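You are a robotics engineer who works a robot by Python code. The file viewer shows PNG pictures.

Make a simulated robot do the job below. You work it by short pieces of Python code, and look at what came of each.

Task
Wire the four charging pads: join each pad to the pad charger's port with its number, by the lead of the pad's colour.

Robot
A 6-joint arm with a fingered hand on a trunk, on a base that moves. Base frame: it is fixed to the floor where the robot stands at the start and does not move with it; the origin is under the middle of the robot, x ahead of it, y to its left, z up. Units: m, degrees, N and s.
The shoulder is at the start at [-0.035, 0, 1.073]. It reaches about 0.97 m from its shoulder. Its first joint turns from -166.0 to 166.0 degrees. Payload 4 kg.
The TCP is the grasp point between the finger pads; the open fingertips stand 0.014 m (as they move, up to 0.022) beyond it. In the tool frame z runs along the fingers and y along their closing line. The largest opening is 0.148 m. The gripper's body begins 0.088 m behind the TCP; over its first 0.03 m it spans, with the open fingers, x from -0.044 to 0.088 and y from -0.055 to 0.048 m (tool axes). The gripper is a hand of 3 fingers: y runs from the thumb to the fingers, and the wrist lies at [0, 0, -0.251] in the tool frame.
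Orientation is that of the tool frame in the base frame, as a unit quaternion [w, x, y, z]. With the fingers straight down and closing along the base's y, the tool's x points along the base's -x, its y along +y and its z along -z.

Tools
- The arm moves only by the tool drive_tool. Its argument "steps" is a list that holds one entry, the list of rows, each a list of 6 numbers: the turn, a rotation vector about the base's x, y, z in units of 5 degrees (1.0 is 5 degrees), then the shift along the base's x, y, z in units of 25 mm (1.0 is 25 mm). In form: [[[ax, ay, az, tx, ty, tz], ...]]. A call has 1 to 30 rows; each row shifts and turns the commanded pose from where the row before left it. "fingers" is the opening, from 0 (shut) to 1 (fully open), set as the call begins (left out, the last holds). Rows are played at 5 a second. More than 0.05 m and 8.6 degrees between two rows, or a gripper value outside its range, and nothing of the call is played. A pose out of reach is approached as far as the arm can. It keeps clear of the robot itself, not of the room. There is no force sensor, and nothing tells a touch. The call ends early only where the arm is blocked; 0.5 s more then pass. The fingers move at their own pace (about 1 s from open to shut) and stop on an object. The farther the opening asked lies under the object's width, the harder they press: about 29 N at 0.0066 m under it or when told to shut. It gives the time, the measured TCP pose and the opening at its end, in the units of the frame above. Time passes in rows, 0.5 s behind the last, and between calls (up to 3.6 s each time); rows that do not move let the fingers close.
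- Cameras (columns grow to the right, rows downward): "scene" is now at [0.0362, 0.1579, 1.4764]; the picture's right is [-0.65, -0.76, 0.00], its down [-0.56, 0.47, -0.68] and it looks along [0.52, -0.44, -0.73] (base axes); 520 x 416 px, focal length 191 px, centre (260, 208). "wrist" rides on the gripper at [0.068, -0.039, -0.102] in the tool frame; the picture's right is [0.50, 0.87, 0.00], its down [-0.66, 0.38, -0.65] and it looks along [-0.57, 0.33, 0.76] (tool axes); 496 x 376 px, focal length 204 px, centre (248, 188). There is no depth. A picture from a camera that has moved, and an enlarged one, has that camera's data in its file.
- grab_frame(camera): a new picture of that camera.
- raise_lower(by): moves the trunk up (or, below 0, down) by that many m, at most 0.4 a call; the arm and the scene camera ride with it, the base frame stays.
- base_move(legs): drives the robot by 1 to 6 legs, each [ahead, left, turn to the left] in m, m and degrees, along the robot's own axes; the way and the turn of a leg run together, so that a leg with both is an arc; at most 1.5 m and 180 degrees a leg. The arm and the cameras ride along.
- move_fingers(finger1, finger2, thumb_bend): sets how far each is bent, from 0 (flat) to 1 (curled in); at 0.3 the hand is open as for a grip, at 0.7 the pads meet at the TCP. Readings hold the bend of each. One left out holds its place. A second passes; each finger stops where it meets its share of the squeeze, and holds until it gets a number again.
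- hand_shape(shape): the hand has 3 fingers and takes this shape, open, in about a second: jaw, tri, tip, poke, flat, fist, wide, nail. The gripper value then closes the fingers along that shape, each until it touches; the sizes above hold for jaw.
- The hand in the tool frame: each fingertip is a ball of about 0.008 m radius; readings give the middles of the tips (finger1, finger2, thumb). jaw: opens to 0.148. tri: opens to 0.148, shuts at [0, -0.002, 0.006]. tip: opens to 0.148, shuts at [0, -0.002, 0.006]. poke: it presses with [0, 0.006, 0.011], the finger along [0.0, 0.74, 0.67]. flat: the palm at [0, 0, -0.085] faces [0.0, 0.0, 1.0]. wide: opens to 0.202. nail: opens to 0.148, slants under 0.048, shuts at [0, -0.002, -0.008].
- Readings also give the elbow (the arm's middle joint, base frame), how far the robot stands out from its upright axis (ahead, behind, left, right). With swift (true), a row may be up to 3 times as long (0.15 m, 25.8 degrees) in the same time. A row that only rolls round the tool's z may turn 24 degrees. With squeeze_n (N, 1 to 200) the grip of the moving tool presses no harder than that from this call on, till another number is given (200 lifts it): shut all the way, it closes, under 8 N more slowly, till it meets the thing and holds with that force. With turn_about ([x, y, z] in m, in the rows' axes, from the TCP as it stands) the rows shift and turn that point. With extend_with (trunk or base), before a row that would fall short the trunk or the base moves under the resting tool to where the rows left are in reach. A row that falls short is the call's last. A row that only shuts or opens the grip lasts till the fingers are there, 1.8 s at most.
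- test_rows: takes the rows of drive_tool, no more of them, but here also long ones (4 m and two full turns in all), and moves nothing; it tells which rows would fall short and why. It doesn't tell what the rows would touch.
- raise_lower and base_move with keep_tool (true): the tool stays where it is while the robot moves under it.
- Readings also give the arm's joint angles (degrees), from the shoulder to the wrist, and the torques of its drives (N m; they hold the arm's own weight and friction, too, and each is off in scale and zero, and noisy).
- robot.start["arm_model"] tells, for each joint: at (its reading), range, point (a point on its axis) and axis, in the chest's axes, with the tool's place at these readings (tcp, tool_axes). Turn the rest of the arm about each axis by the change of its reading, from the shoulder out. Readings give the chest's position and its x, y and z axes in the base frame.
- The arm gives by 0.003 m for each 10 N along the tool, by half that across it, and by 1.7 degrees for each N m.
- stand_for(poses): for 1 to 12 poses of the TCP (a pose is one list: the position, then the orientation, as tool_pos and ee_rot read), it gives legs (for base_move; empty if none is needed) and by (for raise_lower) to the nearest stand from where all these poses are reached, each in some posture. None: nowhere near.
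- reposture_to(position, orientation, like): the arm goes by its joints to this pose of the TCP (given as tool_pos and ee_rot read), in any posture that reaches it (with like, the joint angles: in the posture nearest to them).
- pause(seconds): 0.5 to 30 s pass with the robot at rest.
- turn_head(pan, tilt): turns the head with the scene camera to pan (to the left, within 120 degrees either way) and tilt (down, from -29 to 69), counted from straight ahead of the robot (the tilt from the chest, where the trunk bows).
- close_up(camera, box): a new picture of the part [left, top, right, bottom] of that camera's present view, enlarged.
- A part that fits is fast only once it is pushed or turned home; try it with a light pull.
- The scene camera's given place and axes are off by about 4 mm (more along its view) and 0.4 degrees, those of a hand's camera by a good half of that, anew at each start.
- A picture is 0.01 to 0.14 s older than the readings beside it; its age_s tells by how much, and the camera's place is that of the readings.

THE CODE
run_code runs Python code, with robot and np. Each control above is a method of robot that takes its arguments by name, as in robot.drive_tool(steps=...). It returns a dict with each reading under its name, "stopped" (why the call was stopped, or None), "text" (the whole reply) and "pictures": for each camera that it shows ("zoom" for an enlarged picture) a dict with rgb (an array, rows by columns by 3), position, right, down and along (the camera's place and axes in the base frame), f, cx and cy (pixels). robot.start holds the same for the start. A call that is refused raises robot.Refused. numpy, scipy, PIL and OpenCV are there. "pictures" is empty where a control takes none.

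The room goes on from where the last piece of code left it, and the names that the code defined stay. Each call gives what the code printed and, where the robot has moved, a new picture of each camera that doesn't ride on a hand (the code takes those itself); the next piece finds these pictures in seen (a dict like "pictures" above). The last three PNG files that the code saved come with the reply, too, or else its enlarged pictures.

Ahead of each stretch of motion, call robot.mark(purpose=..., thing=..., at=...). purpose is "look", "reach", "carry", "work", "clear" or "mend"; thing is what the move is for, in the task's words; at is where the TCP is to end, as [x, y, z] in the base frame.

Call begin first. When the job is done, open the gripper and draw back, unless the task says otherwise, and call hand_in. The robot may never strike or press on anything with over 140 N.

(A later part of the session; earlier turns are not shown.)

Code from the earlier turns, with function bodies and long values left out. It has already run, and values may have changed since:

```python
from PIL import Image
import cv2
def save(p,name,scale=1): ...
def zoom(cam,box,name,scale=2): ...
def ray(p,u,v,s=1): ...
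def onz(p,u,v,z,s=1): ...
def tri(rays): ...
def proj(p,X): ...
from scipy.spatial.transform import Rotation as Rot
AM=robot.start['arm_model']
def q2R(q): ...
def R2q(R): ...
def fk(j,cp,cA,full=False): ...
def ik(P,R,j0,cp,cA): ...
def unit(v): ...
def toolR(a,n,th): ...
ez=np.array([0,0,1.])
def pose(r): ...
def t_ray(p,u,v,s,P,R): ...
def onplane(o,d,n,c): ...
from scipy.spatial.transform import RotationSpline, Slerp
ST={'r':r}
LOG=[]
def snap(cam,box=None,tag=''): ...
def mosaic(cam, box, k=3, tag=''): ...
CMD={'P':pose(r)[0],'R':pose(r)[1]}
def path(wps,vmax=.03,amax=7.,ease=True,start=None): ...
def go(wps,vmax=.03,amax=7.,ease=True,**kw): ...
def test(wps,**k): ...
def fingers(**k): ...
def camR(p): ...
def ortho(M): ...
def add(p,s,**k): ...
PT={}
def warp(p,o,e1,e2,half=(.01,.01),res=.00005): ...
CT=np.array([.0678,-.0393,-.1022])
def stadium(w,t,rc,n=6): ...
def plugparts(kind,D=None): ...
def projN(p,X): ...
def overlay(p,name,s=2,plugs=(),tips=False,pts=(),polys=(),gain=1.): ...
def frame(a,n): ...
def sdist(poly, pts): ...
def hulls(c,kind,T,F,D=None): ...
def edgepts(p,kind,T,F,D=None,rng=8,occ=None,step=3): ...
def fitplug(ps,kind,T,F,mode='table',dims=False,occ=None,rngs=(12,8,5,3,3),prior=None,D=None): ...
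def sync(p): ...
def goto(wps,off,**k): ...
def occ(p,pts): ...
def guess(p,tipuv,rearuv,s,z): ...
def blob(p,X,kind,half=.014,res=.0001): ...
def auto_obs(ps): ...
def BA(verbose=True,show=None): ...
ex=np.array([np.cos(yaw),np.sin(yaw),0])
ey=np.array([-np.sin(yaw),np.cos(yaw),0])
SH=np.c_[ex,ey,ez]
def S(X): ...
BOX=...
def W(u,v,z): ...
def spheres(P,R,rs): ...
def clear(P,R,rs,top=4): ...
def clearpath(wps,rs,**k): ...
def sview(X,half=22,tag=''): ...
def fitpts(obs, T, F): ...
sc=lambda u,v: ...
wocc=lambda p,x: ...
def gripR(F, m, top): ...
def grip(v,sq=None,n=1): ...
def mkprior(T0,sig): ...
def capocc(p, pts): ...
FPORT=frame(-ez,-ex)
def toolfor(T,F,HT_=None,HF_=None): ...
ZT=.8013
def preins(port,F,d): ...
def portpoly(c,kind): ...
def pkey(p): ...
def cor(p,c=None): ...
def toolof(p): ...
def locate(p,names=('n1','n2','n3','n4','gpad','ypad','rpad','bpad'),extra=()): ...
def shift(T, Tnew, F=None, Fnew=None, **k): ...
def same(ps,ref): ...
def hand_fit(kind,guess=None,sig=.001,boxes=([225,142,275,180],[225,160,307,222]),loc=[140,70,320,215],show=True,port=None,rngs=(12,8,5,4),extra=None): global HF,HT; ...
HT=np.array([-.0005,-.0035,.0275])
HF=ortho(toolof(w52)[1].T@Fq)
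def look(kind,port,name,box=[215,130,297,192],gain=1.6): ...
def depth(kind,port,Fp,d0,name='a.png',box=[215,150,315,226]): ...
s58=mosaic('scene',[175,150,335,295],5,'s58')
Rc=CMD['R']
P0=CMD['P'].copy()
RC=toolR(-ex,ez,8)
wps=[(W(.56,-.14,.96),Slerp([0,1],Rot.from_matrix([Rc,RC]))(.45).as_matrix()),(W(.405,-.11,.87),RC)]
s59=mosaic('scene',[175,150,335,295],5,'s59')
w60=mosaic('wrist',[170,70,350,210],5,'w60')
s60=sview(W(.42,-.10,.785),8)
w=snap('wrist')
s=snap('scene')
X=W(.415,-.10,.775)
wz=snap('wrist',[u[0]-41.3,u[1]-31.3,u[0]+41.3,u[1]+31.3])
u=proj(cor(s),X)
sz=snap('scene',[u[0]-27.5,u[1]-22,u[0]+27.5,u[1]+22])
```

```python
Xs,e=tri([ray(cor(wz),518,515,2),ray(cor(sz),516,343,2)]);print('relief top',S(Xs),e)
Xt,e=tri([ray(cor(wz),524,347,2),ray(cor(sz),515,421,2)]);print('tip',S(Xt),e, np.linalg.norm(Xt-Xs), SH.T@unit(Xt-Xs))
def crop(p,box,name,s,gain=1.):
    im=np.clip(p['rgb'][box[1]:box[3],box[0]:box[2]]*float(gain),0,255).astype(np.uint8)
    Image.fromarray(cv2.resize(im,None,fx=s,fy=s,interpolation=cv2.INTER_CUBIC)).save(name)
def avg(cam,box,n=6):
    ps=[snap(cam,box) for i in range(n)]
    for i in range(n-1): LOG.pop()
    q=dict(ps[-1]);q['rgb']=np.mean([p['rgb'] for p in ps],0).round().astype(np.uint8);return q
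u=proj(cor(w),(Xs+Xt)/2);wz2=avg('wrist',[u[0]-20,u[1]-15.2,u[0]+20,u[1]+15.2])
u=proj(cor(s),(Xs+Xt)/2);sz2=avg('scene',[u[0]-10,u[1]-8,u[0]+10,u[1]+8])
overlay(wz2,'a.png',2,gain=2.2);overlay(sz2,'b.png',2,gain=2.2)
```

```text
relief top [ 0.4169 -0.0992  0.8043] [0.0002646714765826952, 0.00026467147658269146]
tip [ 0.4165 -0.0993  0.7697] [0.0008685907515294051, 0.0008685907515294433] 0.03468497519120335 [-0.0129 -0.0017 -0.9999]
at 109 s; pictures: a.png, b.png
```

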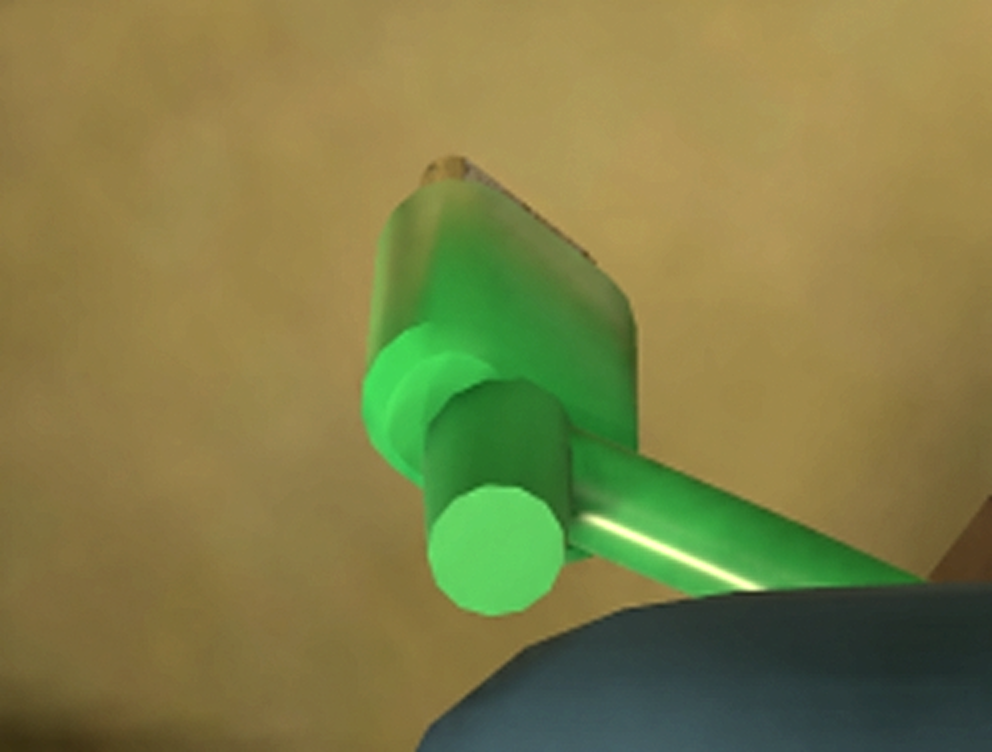

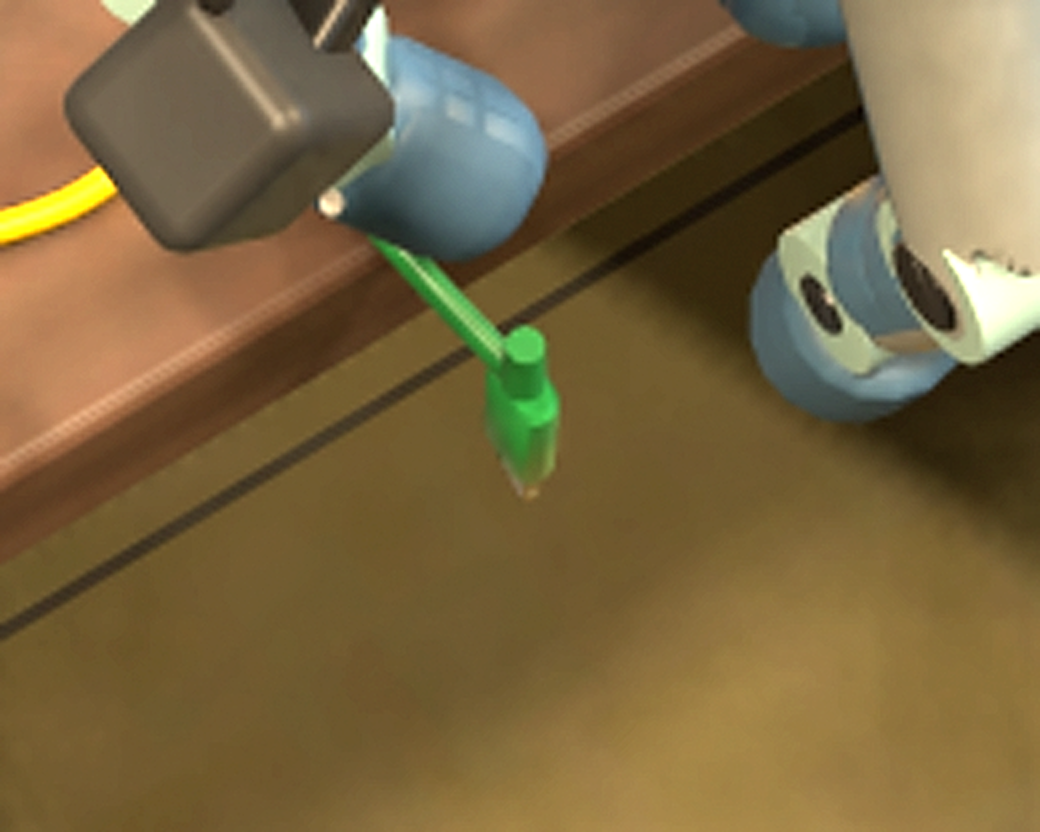

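```python
print('last A grasp HT',HT,'\nHF',HF.round(3), '\ntool at p1', (SH.T@toolfor(PT['p1'],FPORT)[1]).round(2))
A=onz(cor(wz2),465,160,.770,2);B=onz(cor(wz2),600,265,.770,2);print('wide dir',SH.T@unit(B-A),np.linalg.norm(B-A))
b=unit(B-A);F0=frame(-ez,np.cross(-ez,b))
T0=W(.4167,-.0993,.770)
TOOL=toolof(wz2);OCCF=[0,1,2]
Tg,Fg,_=fitplug([wz2,sz2],'C',T0,F0,mode='free',occ=lambda p,x:(x[:,1]>200) if p['cam']=='wrist' else x[:,1]<205,rngs=(20,12,8,5),prior=mkprior(T0,.002))
print(S(Tg),(SH.T@Fg).round(3))
overlay(wz2,'a.png',2,[('C',Tg,Fg)],gain=2.);overlay(sz2,'b.png',2,[('C',Tg,Fg)],gain=2.)
```

```text
last A grasp HT [-0.0005 -0.0035  0.0275] 
HF [[-0.019  0.999 -0.03 ]
 [-0.951 -0.027 -0.307]
 [-0.307  0.023  0.951]] 
tool at p1 [[-1.    0.03 -0.02]
 [ 0.02  0.95  0.31]
 [ 0.03  0.31 -0.95]]
wide dir [ 0.9964 -0.0845  0.    ] 0.006945269890889774
fit [ 0.4001 -0.154   0.7694] a [-0.0146  0.0221 -0.9996] n [-0.2388 -0.9709 -0.018 ] med res 0.06 n 334 
[ 0.4171 -0.0994  0.7694] [[ 0.994 -0.107 -0.017]
 [-0.107 -0.994  0.02 ]
 [-0.019 -0.018 -1.   ]]
at 109 s; pictures: a.png, b.png
```

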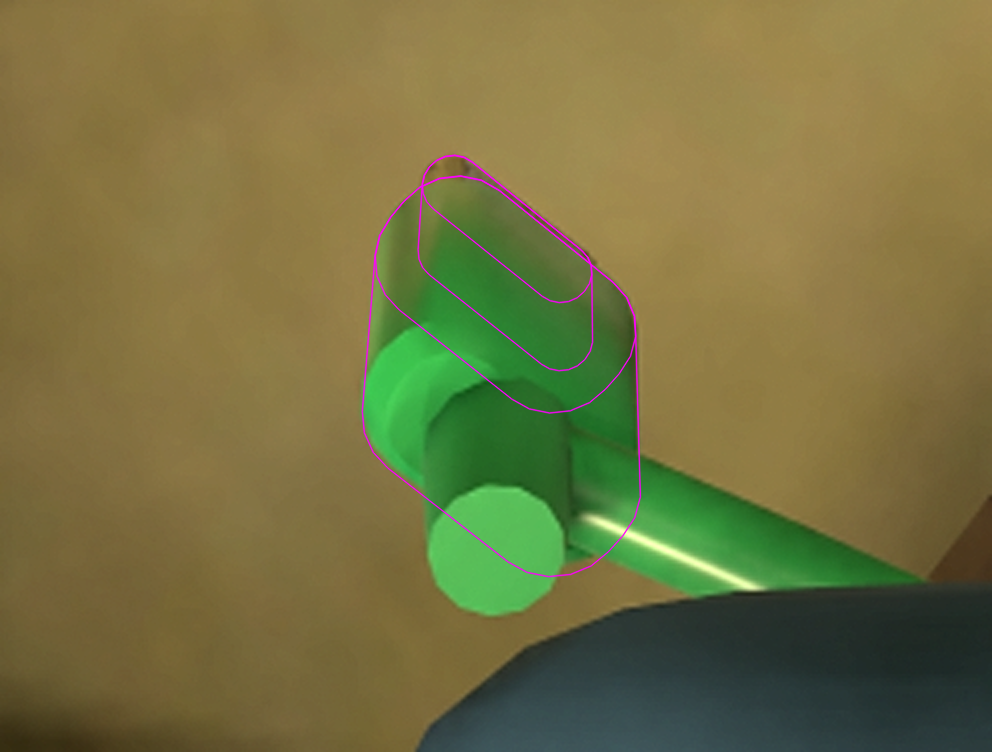

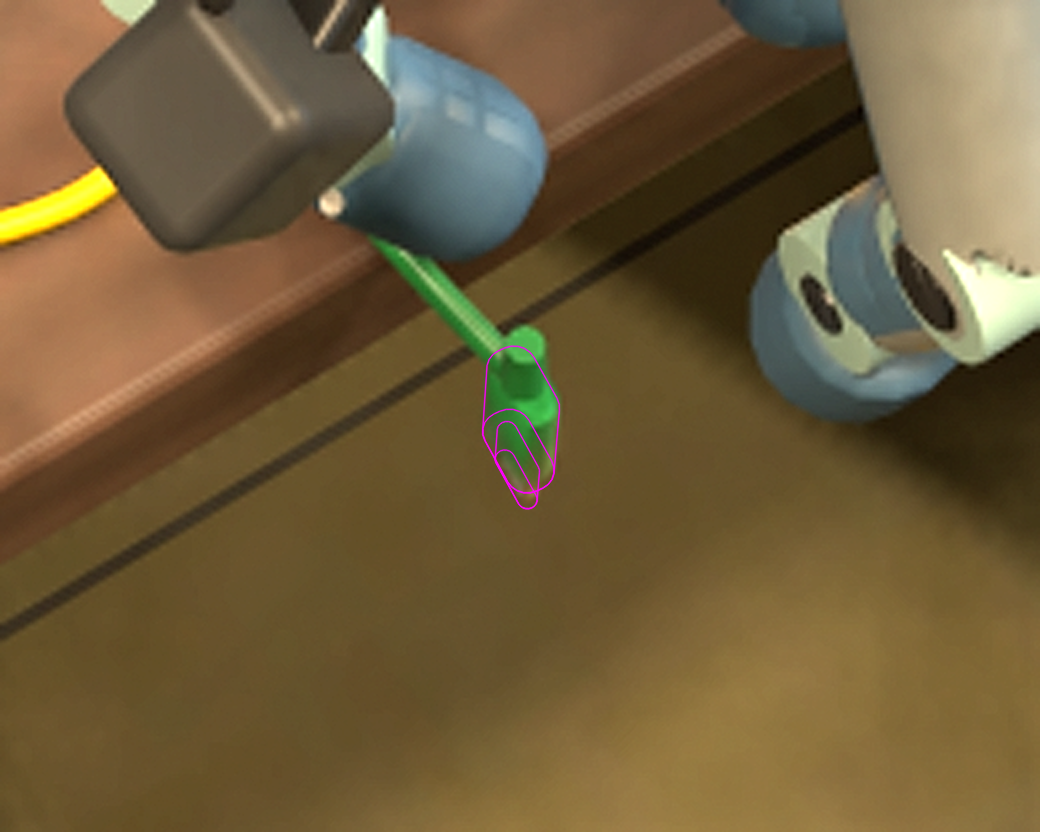

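```python
Fg=frame(-ez,Fg[:,1]);top=-Fg[:,0];print(SH.T@top)
for m in (6,10,14,18):
    Rg=gripR(Fg,m,top);Pg=Tg+ez*.0178-Rg@[0,.0025,.006]
    for v in (.12,.15,.2):
        r_=.0082+.074*v;print(m,v,clear(Pg,Rg,[r_]*3,2))
Rg=gripR(Fg,12,top);Pg=Tg+ez*.0178-Rg@[0,.0025,.006]
off=sync(w);print(off[0]*1000,np.degrees(Rot.from_matrix(off[1]).as_rotvec()))
test([(Pg-Rg[:,2]*.035,Rg),(Pg,Rg)])
```

```text
[-0.9942  0.1073  0.    ]
6 0.12 [(np.float64(-2.0), 'dj0', 'shelf'), (np.float64(0.3), 'cap0', 'shelf')]
6 0.15 [(np.float64(-2.8), 'dj0', 'shelf'), (np.float64(-0.9), 'cap0', 'shelf')]
6 0.2 [(np.float64(-4.1), 'dj0', 'shelf'), (np.float64(-2.8), 'cap0', 'shelf')]
10 0.12 [(np.float64(-0.4), 'dj0', 'shelf'), (np.float64(1.1), 'cap0', 'shelf')]
10 0.15 [(np.float64(-1.2), 'dj0', 'shelf'), (np.float64(-0.1), 'cap0', 'shelf')]
10 0.2 [(np.float64(-2.5), 'dj0', 'shelf'), (np.float64(-2.1), 'cap0', 'shelf')]
14 0.12 [(np.float64(1.2), 'dj0', 'shelf'), (np.float64(1.9), 'cap0', 'shelf')]
14 0.15 [(np.float64(0.4), 'dj0', 'shelf'), (np.float64(0.7), 'cap0', 'shelf')]
14 0.2 [(np.float64(-1.3), 'cap0', 'shelf'), (np.float64(-0.9), 'dj0', 'shelf')]
18 0.12 [(np.float64(2.8), 'cap0', 'shelf'), (np.float64(2.8), 'dj0', 'shelf')]
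18 0.15 [(np.float64(1.6), 'cap0', 'shelf'), (np.float64(1.9), 'dj0', 'shelf')]
18 0.2 [(np.float64(-0.4), 'cap0', 'shelf'), (np.float64(0.7), 'dj0', 'shelf')]
[ 0.8659 -0.9059 -0.3235] [-0.1689  0.0213  0.0104]
5 would fall short: row 3 (row 3: joint 3 at its end (1 is at the shoulder); short by 0.015 m and 6.0 degrees; the last pose is in reach with the trunk moved by -0.2 m; with extend_with the robot looks for a place from which the rows are in reach)
fingertips at the last pose, as now bent (base frame): [[0.415, -0.136, 0.789], [0.405, -0.177, 0.789], [0.375, -0.148, 0.782]]
0 [ 0.387 -0.163  0.87 ] [ 16.  10.   0. 136.   3.  33. -10.] 0.0
4 [ 0.393 -0.152  0.807] [ 14.  16.   0. 147.  94.   2. -94.] 0.086
5 [ 0.397 -0.153  0.793] [  13.   20.    0.  147.  154.    5. -153.] 0.068
at 109 s; pictures: scene
```

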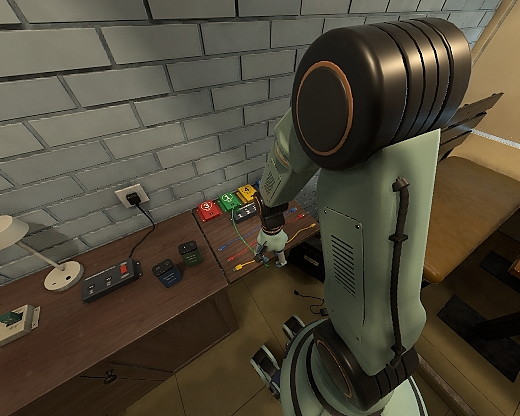

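```python
r=ST['r'];cp=np.array(r['chest position']);cA=np.array(r['chest axes']).T;j0=r['joint angles']
Rg=gripR(Fg,14,top);Pg=Tg+ez*.0178-Rg@[0,.0035,.006]
HTc,HFc=Rg.T@(Tg-Pg),Rg.T@Fg;print(HTc,HFc.round(2))
def padpose(name,HT_,HF_):
    best=None
    for sg in (1,-1):
        Fp=frame(-ez,sg*ex);P,R=toolfor(PT[name],Fp,HT_,HF_);c=R@CT
        if best is None or c@ex<best[0]: best=(c@ex,P,R,Fp)
    return best[1:]
for dx in (0,-.03,-.05,-.07,-.09):
    print('dx',dx,'grasp',[np.round(x,3) for x in ik(Pg,Rg,[15,20,0,130,0,20,-10],cp+[dx,0,0],cA)])
    for nm in ('gpad','rpad','ypad','bpad'):
        P,R,Fp=padpose(nm,HTc,HFc);j,e=ik(P,R,[0,50,0,60,0,70,80],cp+[dx,0,0],cA);print('    ',nm,j.round(0),round(e,3))
print(AM['range'])
q=lambda R:np.roll(Rot.from_matrix(R).as_quat(),1)
P,R,Fp=padpose('gpad',HTc,HFc)
print(robot.stand_for(poses=[list(Pg)+list(q(Rg)),list(P)+list(q(R))])['text'])
```

```text
[ 0.     -0.0008  0.0233] [[ 0.   -1.    0.  ]
 [ 0.97  0.   -0.24]
 [ 0.24 -0.    0.97]]
dx 0 grasp [array([ 13.416,  19.626,   0.   , 147.   , -24.768,  -5.003,  25.598]), np.float64(0.104)]
     gpad [  19.   51.    0.   59.   19.   65. -110.] 0.0
     rpad [   9.   49.    0.   63.   18.   60. -101.] 0.0
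     ypad [  28.   58.    0.   46.   18.   73. -116.] 0.0
     bpad [  36.   75.    0.   12.   18.   90. -118.] 0.042
dx -0.03 grasp [array([ 11.963,  20.525,   0.   , 146.634,  -7.832, -10.745,  10.143]), np.float64(0.0)]
     gpad [  18.   57.    0.   46.   18.   71. -106.] 0.0
     rpad [  9.  54.   0.  51.  17.  66. -98.] 0.0
     ypad [  27.   68.    0.   25.   18.   83. -112.] 0.0
     bpad [  34.   75.    0.   12.   18.   84. -117.] 0.134
dx -0.05 grasp [array([ 11.183,  21.27 ,   0.   , 143.26 ,  -8.135,  -8.116,  11.217]), np.float64(0.0)]
     gpad [  17.   63.    0.   33.   17.   77. -104.] 0.0
     rpad [  9.  60.   0.  40.  16.  71. -96.] 0.0
     ypad [  26.   74.    0.   12.   18.   87. -109.] 0.049
     bpad [  34.   75.    0.   12.   18.   81. -116.] 0.196
dx -0.07 grasp [array([ 10.497,  22.152,   0.   , 139.83 ,  -9.017,  -5.567,  12.765]), np.float64(0.0)]
     gpad [  17.   74.    0.   12.   17.   86. -100.] 0.025
     rpad [  8.  69.   0.  21.  16.  81. -93.] 0.0
     ypad [  25.   74.    0.   12.   18.   83. -108.] 0.116
     bpad [  33.   75.    0.   12.   18.   77. -116.] 0.259
dx -0.09 grasp [array([  9.89 ,  23.155,   0.   , 136.341, -11.773,  -3.083,  16.103]), np.float64(0.0)]
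     gpad [  17.   74.    0.   12.   17.   82. -100.] 0.096
     rpad [  8.  73.   0.  12.  16.  82. -92.] 0.065
     ypad [  25.   74.    0.   12.   18.   79. -108.] 0.183
     bpad [  32.   75.    0.   12.   18.   74. -115.] 0.322
[[-164.0, 164.0], [-84.0, 118.0], [0.0, 0.0], [2.0, 147.0], [-164.0, 164.0], [-115.0, 115.0], [-172.0, 172.0]]
legs: []
by: -0.2
at 109 s; pictures: scene
```

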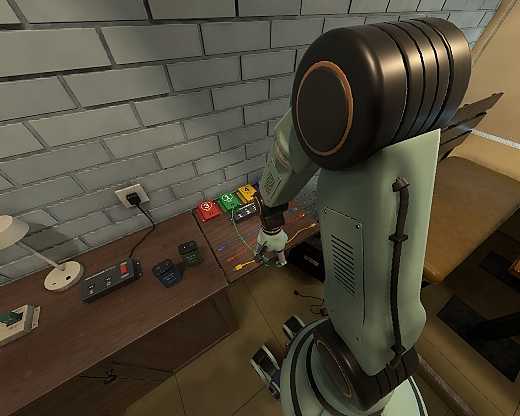

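```python
Rd=toolR(-ez,-ey,90)
for z in (.85,.70,.55):
  for x in (.70,.74,.76,.78,.80,.83,.86,.9):
    t=robot.stand_for(poses=[[x,-.08,z]+list(q(Rd))]);print(z,x,t['text'].replace('\n',' '), round(ik(np.array([x,-.08,z]),Rd,[0,50,0,60,0,70,0],cp,cA)[1],3))
print(robot.start['text'][:3000])
for uv in ((445,145),(460,85),(635,32),(700,100)): print(uv,onz(cor(w),*uv,0.03,2))
```

```text
0.85 0.7 legs: [[0.075, -0.075, 0.0]] by: 0.0 0.0
0.85 0.74 legs: [[0.075, -0.075, 0.0]] by: 0.0 0.0
0.85 0.76 legs: [[0.075, -0.075, 0.0]] by: 0.0 0.0
0.85 0.78 legs: [[0.075, -0.075, 0.0]] by: 0.0 0.0
0.85 0.8 legs: [[0.075, -0.075, 0.0]] by: 0.0 0.0
0.85 0.83 legs: [[0.075, -0.075, 0.0]] by: 0.0 0.046
0.85 0.86 legs: [[0.075, -0.075, 0.0], [0.0, 0.0, -60.0]] by: 0.0 0.157
0.85 0.9 legs: None by: None 0.307
0.7 0.7 legs: [[0.075, -0.075, 0.0]] by: 0.0 0.0
0.7 0.74 legs: [[0.075, -0.075, 0.0]] by: -0.1 0.0
0.7 0.76 legs: [[0.075, -0.075, 0.0]] by: -0.1 0.0
0.7 0.78 legs: [[0.075, -0.075, 0.0]] by: -0.1 0.0
0.7 0.8 legs: [[0.075, -0.075, 0.0]] by: -0.1 0.0
0.7 0.83 legs: [[0.075, -0.075, 0.0]] by: -0.1 0.083
0.7 0.86 legs: [[0.075, -0.075, 0.0], [0.0, 0.0, -60.0]] by: -0.1 0.197
0.7 0.9 legs: None by: None 0.355
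0.55 0.7 legs: [[0.075, -0.075, 0.0]] by: -0.1 0.0
0.55 0.74 legs: [[0.075, -0.075, 0.0]] by: -0.1 0.0
0.55 0.76 legs: [[0.075, -0.075, 0.0]] by: -0.1 0.0
0.55 0.78 legs: [[0.075, -0.075, 0.0]] by: -0.1 0.055
0.55 0.8 legs: [[0.075, -0.075, 0.0]] by: -0.1 0.131
0.55 0.83 legs: [[0.075, -0.075, 0.0], [0.0, 0.0, -15.0]] by: -0.1 0.25
0.55 0.86 legs: [[0.075, -0.075, 0.0], [0.0, 0.0, 90.0]] by: -0.1 0.375
0.55 0.9 legs: None by: None 0.559
t: 0.0
tool_pos: [0.3443, 0.0347, 1.1298]
ee_rot: [0.0, -0.001, 1.0, 0.0]
width: 0.1477
shape: jaw
bend: [0.3, 0.3, 0.3]
fingertips: [[0.0718, 0.0405, 0.006], [-0.0706, 0.0413, 0.0061], [-0.0003, -0.0817, 0.0053]]
joint angles: [-6.3, -9.5, 0.0, 107.1, -1.1, 72.8, -83.4]
joint torques: [0.66, -8.63, 0.15, -7.45, 0.0, -0.04, 0.0]
elbow: [0.0039, -0.004, 1.4486]
trunk travel left (down, up): [-0.225, 0.092]
robot x, y, heading: [0.0044, 0.001, -0.0]
stands out: [0.426, 0.302, 0.359, 0.26]
chest position: [-0.0644, 0.0013, 1.0783]
chest axes: [[0.9857, 0.0, -0.1686], [0.0, 1.0, 0.0], [0.1686, 0.0, 0.9857]]
head pan, tilt: [-40.4, 47.0]
(445, 145) [ 0.2158 -0.2855  0.03  ]
(460, 85) [ 0.2112 -0.178   0.03  ]
(635, 32) [0.4702 0.0107 0.03  ]
(700, 100) [ 0.6326 -0.0269  0.03  ]
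at 109 s; pictures: scene
```

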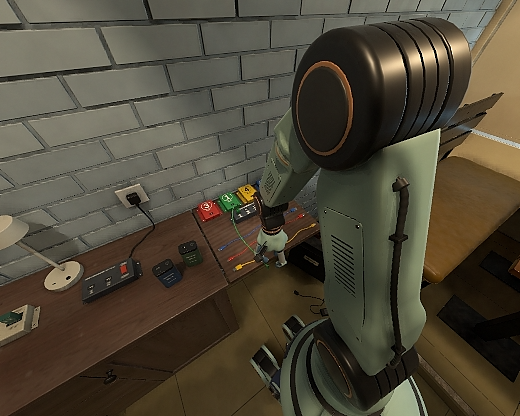

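```python
robot.mark(purpose='reach',thing='green lead, small plug',at=[float(x) for x in Pg])
r=robot.raise_lower(by=-.2,keep_tool=True);ST['r']=r;print(r['text'])
CMD['P'],CMD['R']=pose(r)
test([(Pg-Rg[:,2]*.035,Rg),(Pg,Rg)])
cp=np.array(r['chest position']);cA=np.array(r['chest axes']).T
for nm in ('gpad','rpad','ypad','bpad'):
    P,R,Fp=padpose(nm,HTc,HFc);j,e=ik(P,R,[0,50,0,60,0,70,-100],cp,cA);print('    ',nm,j.round(0),round(e,3))
```

```text
t: 112.5
tool_pos: [0.3876, -0.1639, 0.8707]
ee_rot: [-0.052, 0.751, 0.657, -0.044]
width: 0.0323
shape: jaw
bend: [0.61, 0.62, 0.61]
fingertips: [[0.0213, 0.0123, 0.0056], [-0.0213, 0.0118, 0.0059], [-0.0005, -0.0248, 0.0054]]
joint angles: [20.2, -19.7, 0.0, 124.1, 3.5, 70.3, -13.7]
joint torques: [0.34, -5.51, 0.17, -6.76, -0.06, 0.01, 0.04]
elbow: [0.1219, -0.048, 1.2454]
trunk travel left (down, up): [-0.025, 0.292]
robot x, y, heading: [0.1291, -0.0757, -0.1]
stands out: [0.347, 0.311, 0.359, 0.26]
chest position: [0.0855, -0.0787, 0.8776]
chest axes: [[0.9702, 0.0, -0.2422], [0.0, 1.0, 0.0], [0.2422, 0.0, 0.9702]]
head pan, tilt: [-40.4, 47.0]
6 every row is in reach
fingertips at the last pose, as now bent (base frame): [[0.413, -0.134, 0.789], [0.403, -0.175, 0.789], [0.373, -0.146, 0.78]]
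0 [ 0.388 -0.164  0.871] [ 21. -20.   0. 124.   4.  70. -14.] 0.0
4 [ 0.387 -0.151  0.825] [ 20. -32.   0. 144.   9.  41. -11.] 0.0
6 [ 0.395 -0.153  0.792] [ 19. -27.   0. 146.  10.  33. -12.] 0.0
     gpad [  21.   33.    0.   52.   19.   86. -105.] 0.0
     rpad [ 11.  30.   0.  57.  17.  81. -96.] 0.0
     ypad [  31.   43.    0.   35.   20.   95. -112.] 0.0
     bpad [  40.   55.    0.   12.   22.  102. -116.] 0.111
at 113 s; pictures: scene
```

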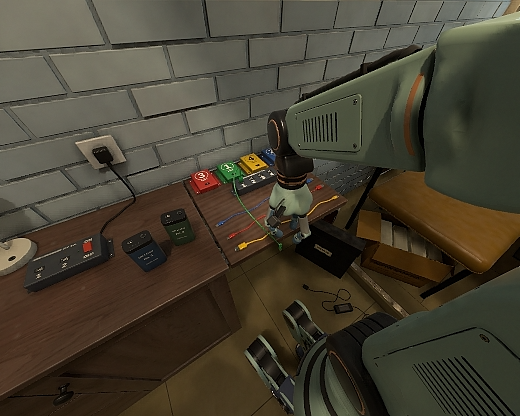

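```python
w=snap('wrist');off=sync(w);print(off[0]*1000)
Rg=gripR(Fg,14,top);Pg=Tg+ez*.0178-Rg@[0,.0035,.006]
Ppre=Pg-Rg[:,2]*.03
print(clearpath([(Ppre,Rg),(Pg,Rg)],[.0178]*3,vmax=.005))
r=goto([(Ppre,Rg)],off,vmax=.015,amax=5,fingers=.13)
w=snap('wrist');u=proj(cor(w),Tg+ez*.015);wz=avg('wrist',[u[0]-33,u[1]-25,u[0]+33,u[1]+25],3)
s=snap('scene');u=proj(cor(s),Tg+ez*.02);sz=avg('scene',[u[0]-20,u[1]-16,u[0]+20,u[1]+16],3)
overlay(w,'a.png',2,[('C',Tg,Fg)],gain=1.3);overlay(wz,'b.png',2,[('C',Tg,Fg)],gain=2.);overlay(sz,'c.png',2,[('C',Tg,Fg)],gain=2.)
```

```text
[ 1.0707 -1.5375  0.3236]
[(np.float64(1.5), 'dj0', 'shelf', 17), (np.float64(3.2), 'cap0', 'shelf', 16), (np.float64(4.9), 'cap0', 'shelf', 15)]
rows 6 t 114.2 pos [ 0.3904 -0.1526  0.8225] err mm [1.  0.1 0.8] deg [ 0.14  0.45 -0.26] j [19.4, -30.9, 0.0, 143.7, 8.8, 40.5, -10.2] tq [-0.02, -2.49, 0.1, -6.36, -0.05, -0.29, 0.03] bend [0.65, 0.65, 0.65] tips [[0.0143, 0.008, 0.0062], [-0.0156, 0.0091, 0.0055], [0.0002, -0.0174, 0.0057]]
at 114 s; pictures: scene, a.png, b.png, c.png
```

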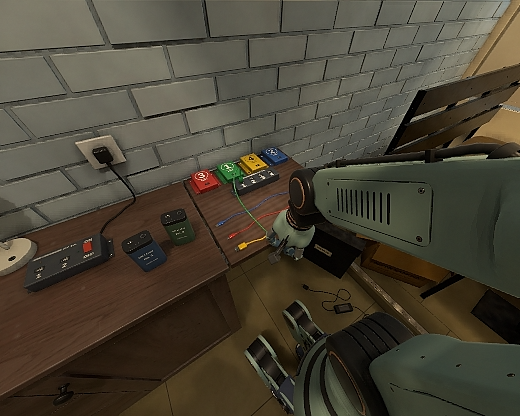

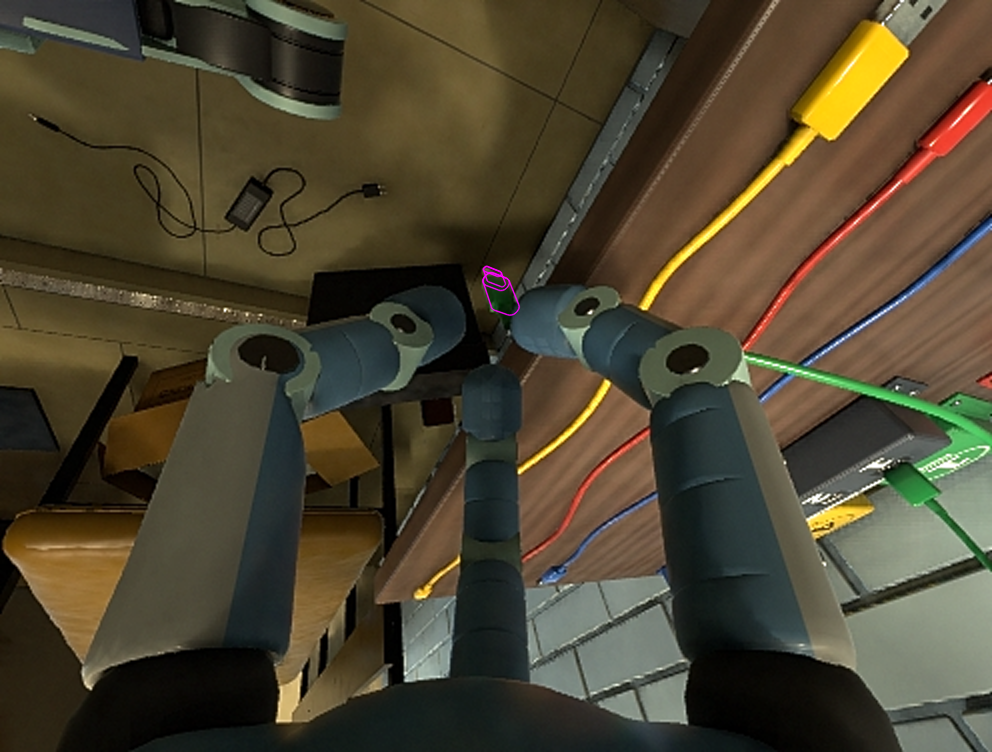

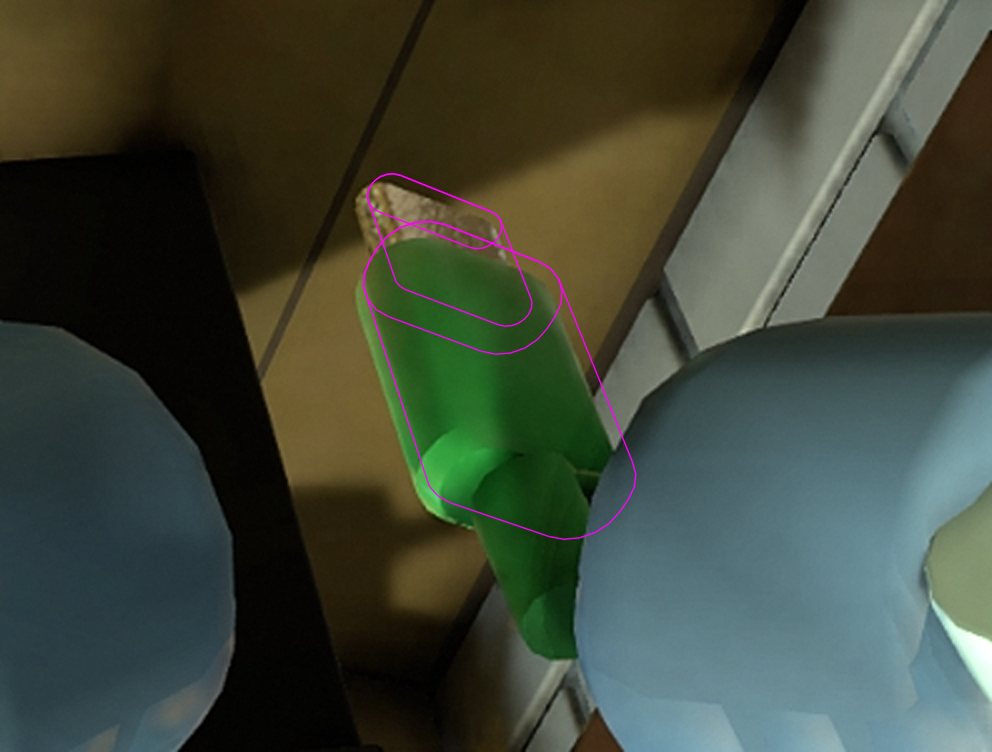

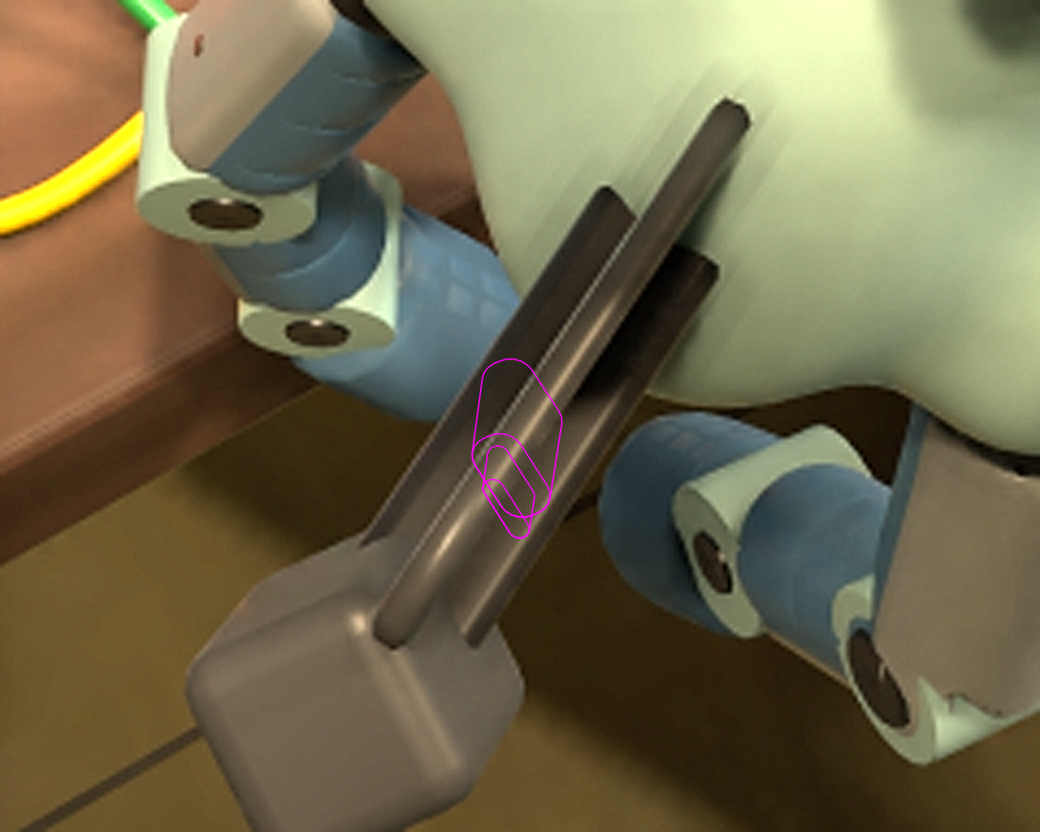

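```python
def oc(p,x):
    if p is wz: return (x[:,1]>215)|(x[:,0]>285)
    return (x[:,1]>200) if p['cam']=='wrist' else x[:,1]<205
T2,F2,_=fitplug([wz,wz2,sz2],'C',Tg+[0,0,.001],Fg,mode='free',occ=oc,rngs=(14,10,6,4),prior=mkprior(Tg+[0,0,.001],.002))
print(S(T2),(SH.T@F2).round(3))
edge=np.array([W(.438,v,.8013) for v in (-.16,-.12,-.08,-.04)])
overlay(w,'c.png',2,[('C',T2,F2)],gain=1.3,polys=[edge])
if np.linalg.norm(T2-Tg)<.004:
    Tg=T2;off=sync(wz);Pg=Tg+ez*.0175-Rg@[0,.0035,.006];print(clear(Pg,Rg,[.0175]*3),off[0]*1000)
    r=goto([(Pg,Rg)],off,vmax=.009)
    w=snap('wrist');u=proj(cor(w),Tg+ez*.012);wz3=avg('wrist',[u[0]-41,u[1]-31,u[0]+41,u[1]+31],3)
    overlay(w,'a.png',2,[('C',Tg,Fg)],gain=1.3,polys=[edge]);overlay(wz3,'b.png',2,[('C',Tg,F2)],gain=2.)
    P,R=toolof(w);print('plug in hand',R.T@(Tg+ez*.0175-P))
```

```text
fit [ 0.3998 -0.1533  0.7722] a [-0.0195  0.0232 -0.9995] n [-0.2591 -0.9657 -0.0174] med res 0.12 n 417 
[ 0.4166 -0.0987  0.7722] [[ 0.992 -0.128 -0.022]
 [-0.128 -0.992  0.02 ]
 [-0.025 -0.017 -1.   ]]
[(np.float64(3.1), 'cap0', 'shelf'), (np.float64(3.6), 'dj0', 'shelf'), (np.float64(7.7), 'cap1', 'shelf'), (np.float64(7.9), 'tip0', 'shelf')] [ 1.2092 -0.3882  0.0184]
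rows 4 t 115.3 pos [ 0.3976 -0.1517  0.7956] err mm [1.3 0.8 0.9] deg [-0.08  0.33  0.12] j [17.5, -26.9, 0.0, 145.9, 8.5, 33.7, -9.6] tq [0.67, -3.36, 0.36, -6.3, 0.09, -0.35, -0.04] bend [0.65, 0.65, 0.65] tips [[0.0149, 0.0092, 0.0061], [-0.0165, 0.0079, 0.0061], [0.0002, -0.0174, 0.0057]]
plug in hand [-0.0026  0.0036  0.0062]
at 115 s; pictures: scene, c.png, a.png, b.png
```

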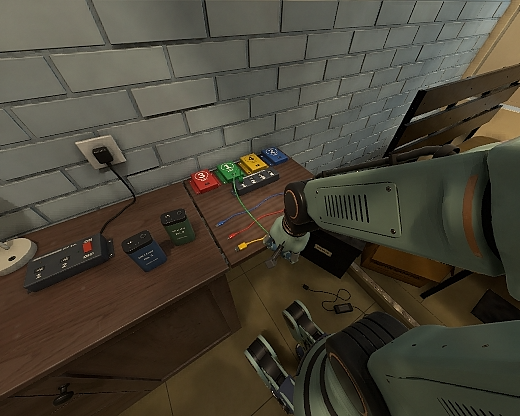

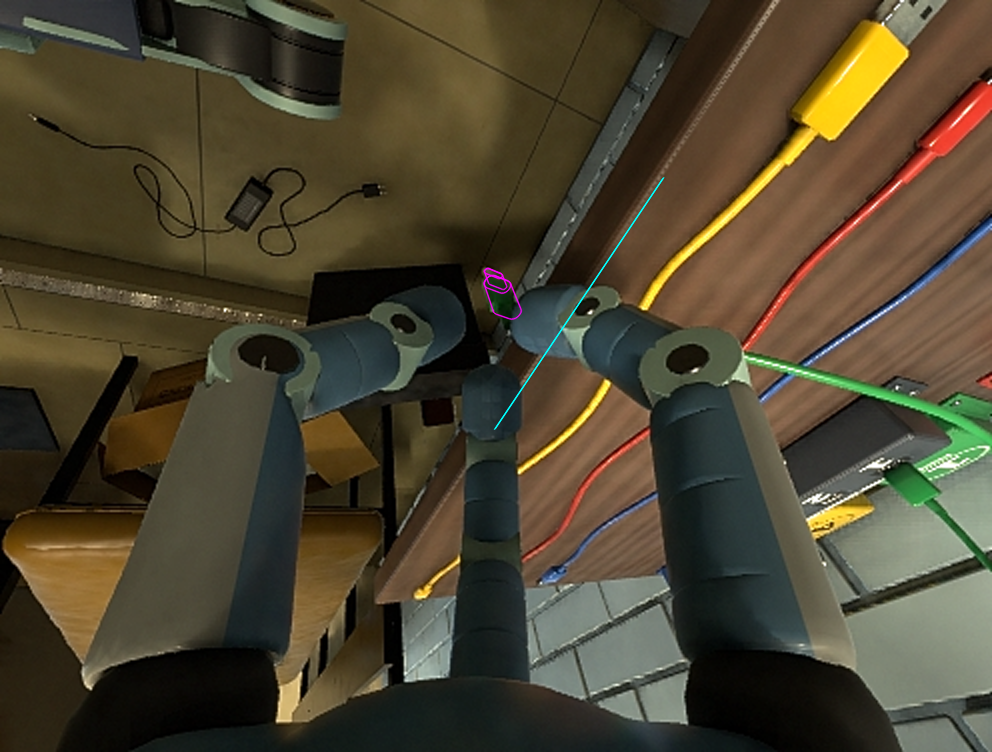

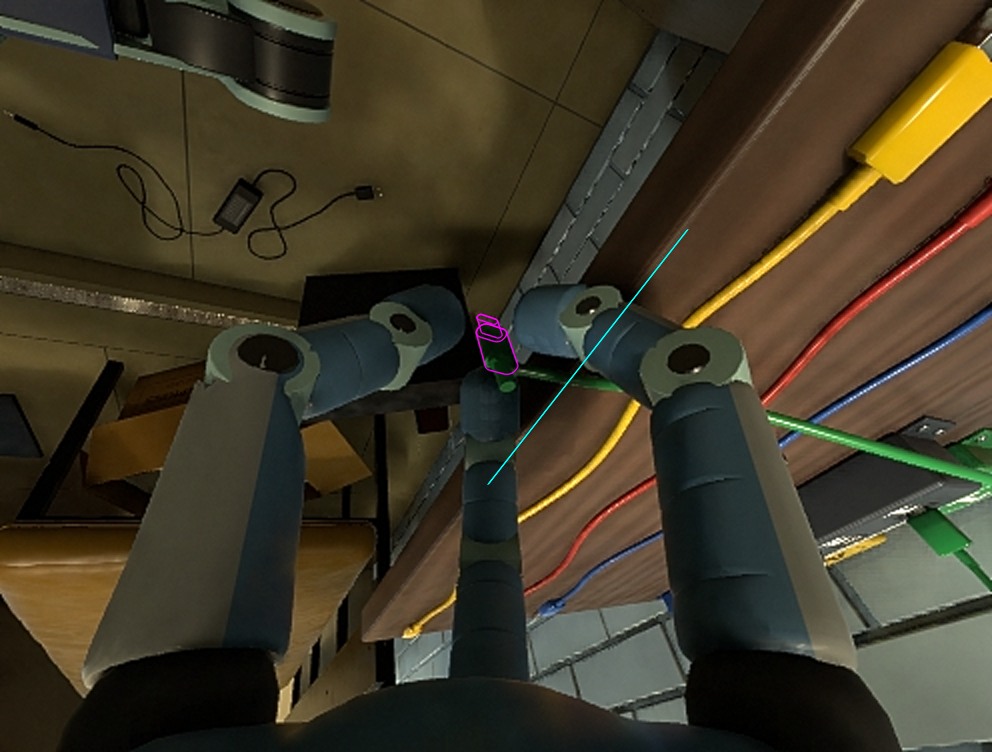

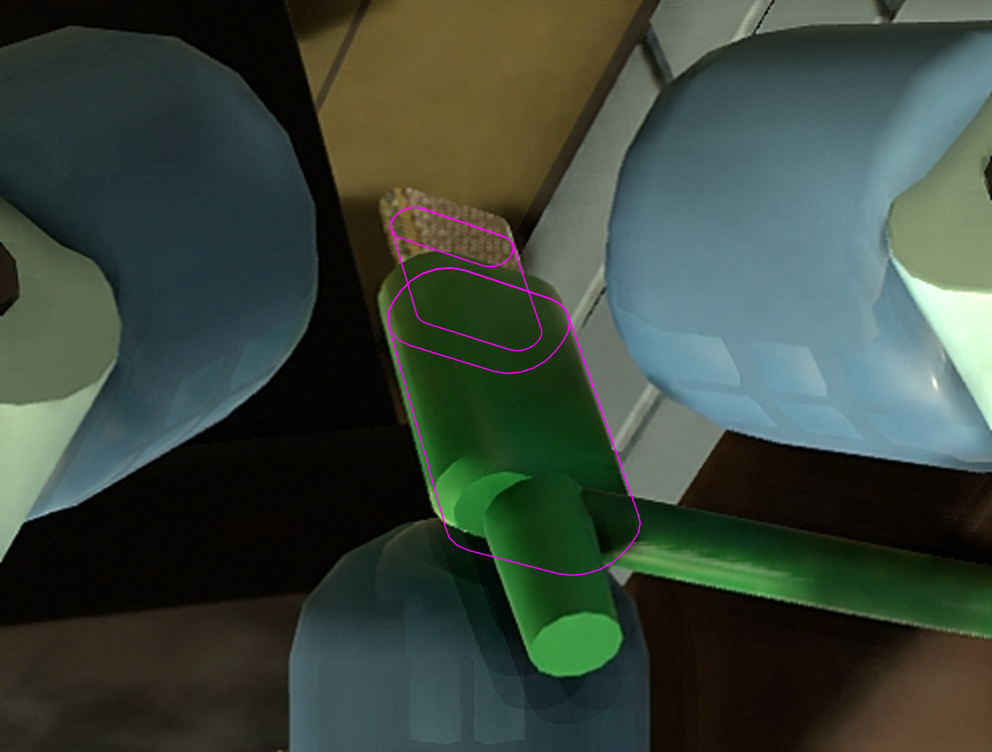

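```python
def oc(p,x):
    if p is wz3: return (x[:,1]>240)
    if p is wz: return (x[:,1]>215)|(x[:,0]>285)
    return (x[:,1]>200) if p['cam']=='wrist' else x[:,1]<205
for ps in ([wz3,wz,wz2,sz2],[wz3,wz2],[wz3,wz],[wz3]):
    T3,F3,_=fitplug(ps,'C',Tg-[0,0,.001],F2,mode='free',occ=oc,rngs=(14,10,6,4),prior=mkprior(Tg-[0,0,.001],.004))
    P,R=toolof(wz3);print(S(T3),'body point in hand',R.T@(T3+ez*.0175-P))
s=snap('scene');u=proj(cor(s),Tg+ez*.02);sz=avg('scene',[u[0]-20,u[1]-16,u[0]+20,u[1]+16],3);overlay(sz,'c.png',2,[('C',Tg,Fg)],gain=2.)
```

```text
fit [ 0.4001 -0.154   0.7696] a [-0.0104  0.0375 -0.9992] n [-0.1998 -0.9792 -0.0347] med res 0.32 n 571 
[ 0.417  -0.0993  0.7696] body point in hand [-0.0031  0.0034  0.0089]
fit [ 0.4001 -0.1539  0.7696] a [-0.0088  0.035  -0.9993] n [-0.2132 -0.9765 -0.0324] med res 0.09 n 451 
[ 0.4171 -0.0993  0.7696] body point in hand [-0.0031  0.0035  0.0089]
fit [ 0.4008 -0.1563  0.7663] a [-0.043   0.0481 -0.9979] n [-0.1731 -0.9841 -0.04  ] med res 0.15 n 434 
[ 0.418  -0.1015  0.7663] body point in hand [-0.0052  0.0038  0.0123]
fit [ 0.399  -0.1523  0.7716] a [-0.0278  0.05   -0.9984] n [-0.223  -0.9739 -0.0426] med res 0.04 n 332 
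[ 0.4157 -0.0978  0.7716] body point in hand [-0.0018  0.0025  0.0066]
at 115 s; pictures: c.png
```

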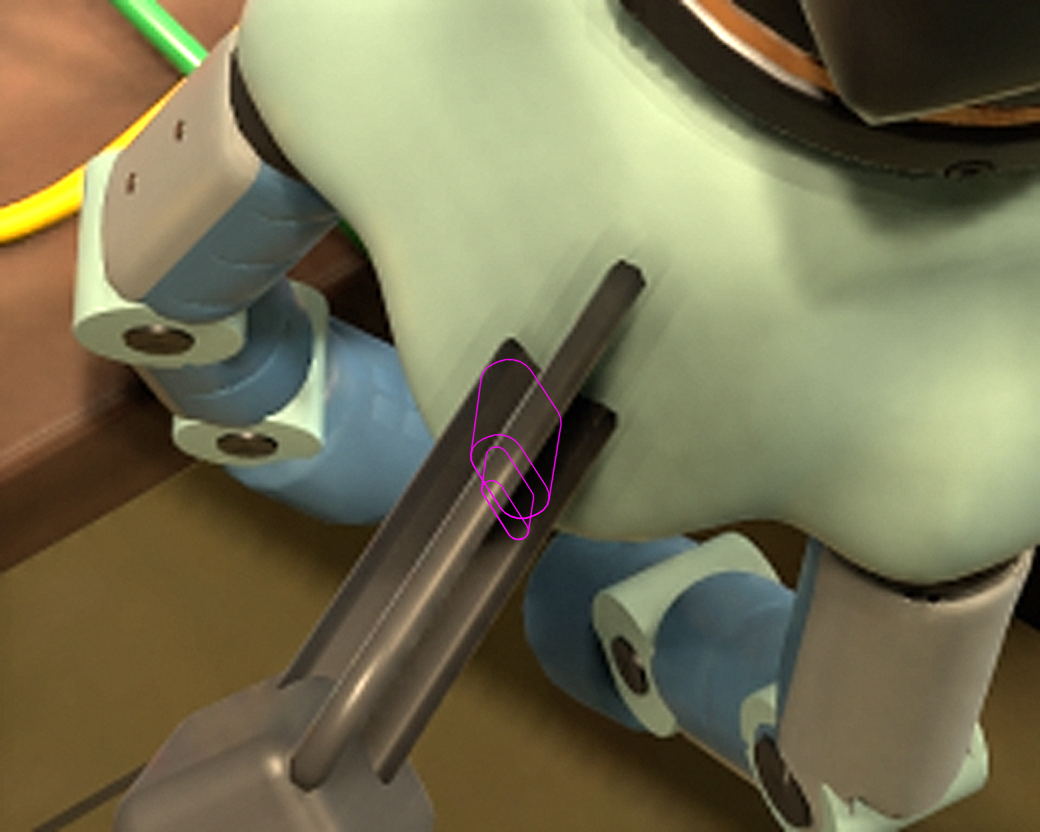

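```python
R=CMD['R'];d=R@[-.002,0,0]-ez*.0017
rows=[[0,0,0]+list(d/.025)]+[[0]*6]*2
r=robot.drive_tool(steps=[rows],fingers=0,squeeze_n=6);ST['r']=r;CMD['P']=CMD['P']+d
print(r['stopped'],r['t'],r['tool_pos'],r['width'],r['bend'],r['fingertips'])
w=snap('wrist');wz4=avg('wrist',[207,140,290,203],3)
overlay(w,'a.png',2,gain=1.3);overlay(wz4,'b.png',2,gain=2.)
```

```text
None 116.4 [0.3953, -0.1527, 0.7935] 0.0018 [0.69, 0.69, 0.69] [[0.0088, 0.004, 0.0059], [-0.0087, 0.0037, 0.0057], [0.0004, -0.0086, 0.0064]]
at 116 s; pictures: scene, a.png, b.png
```

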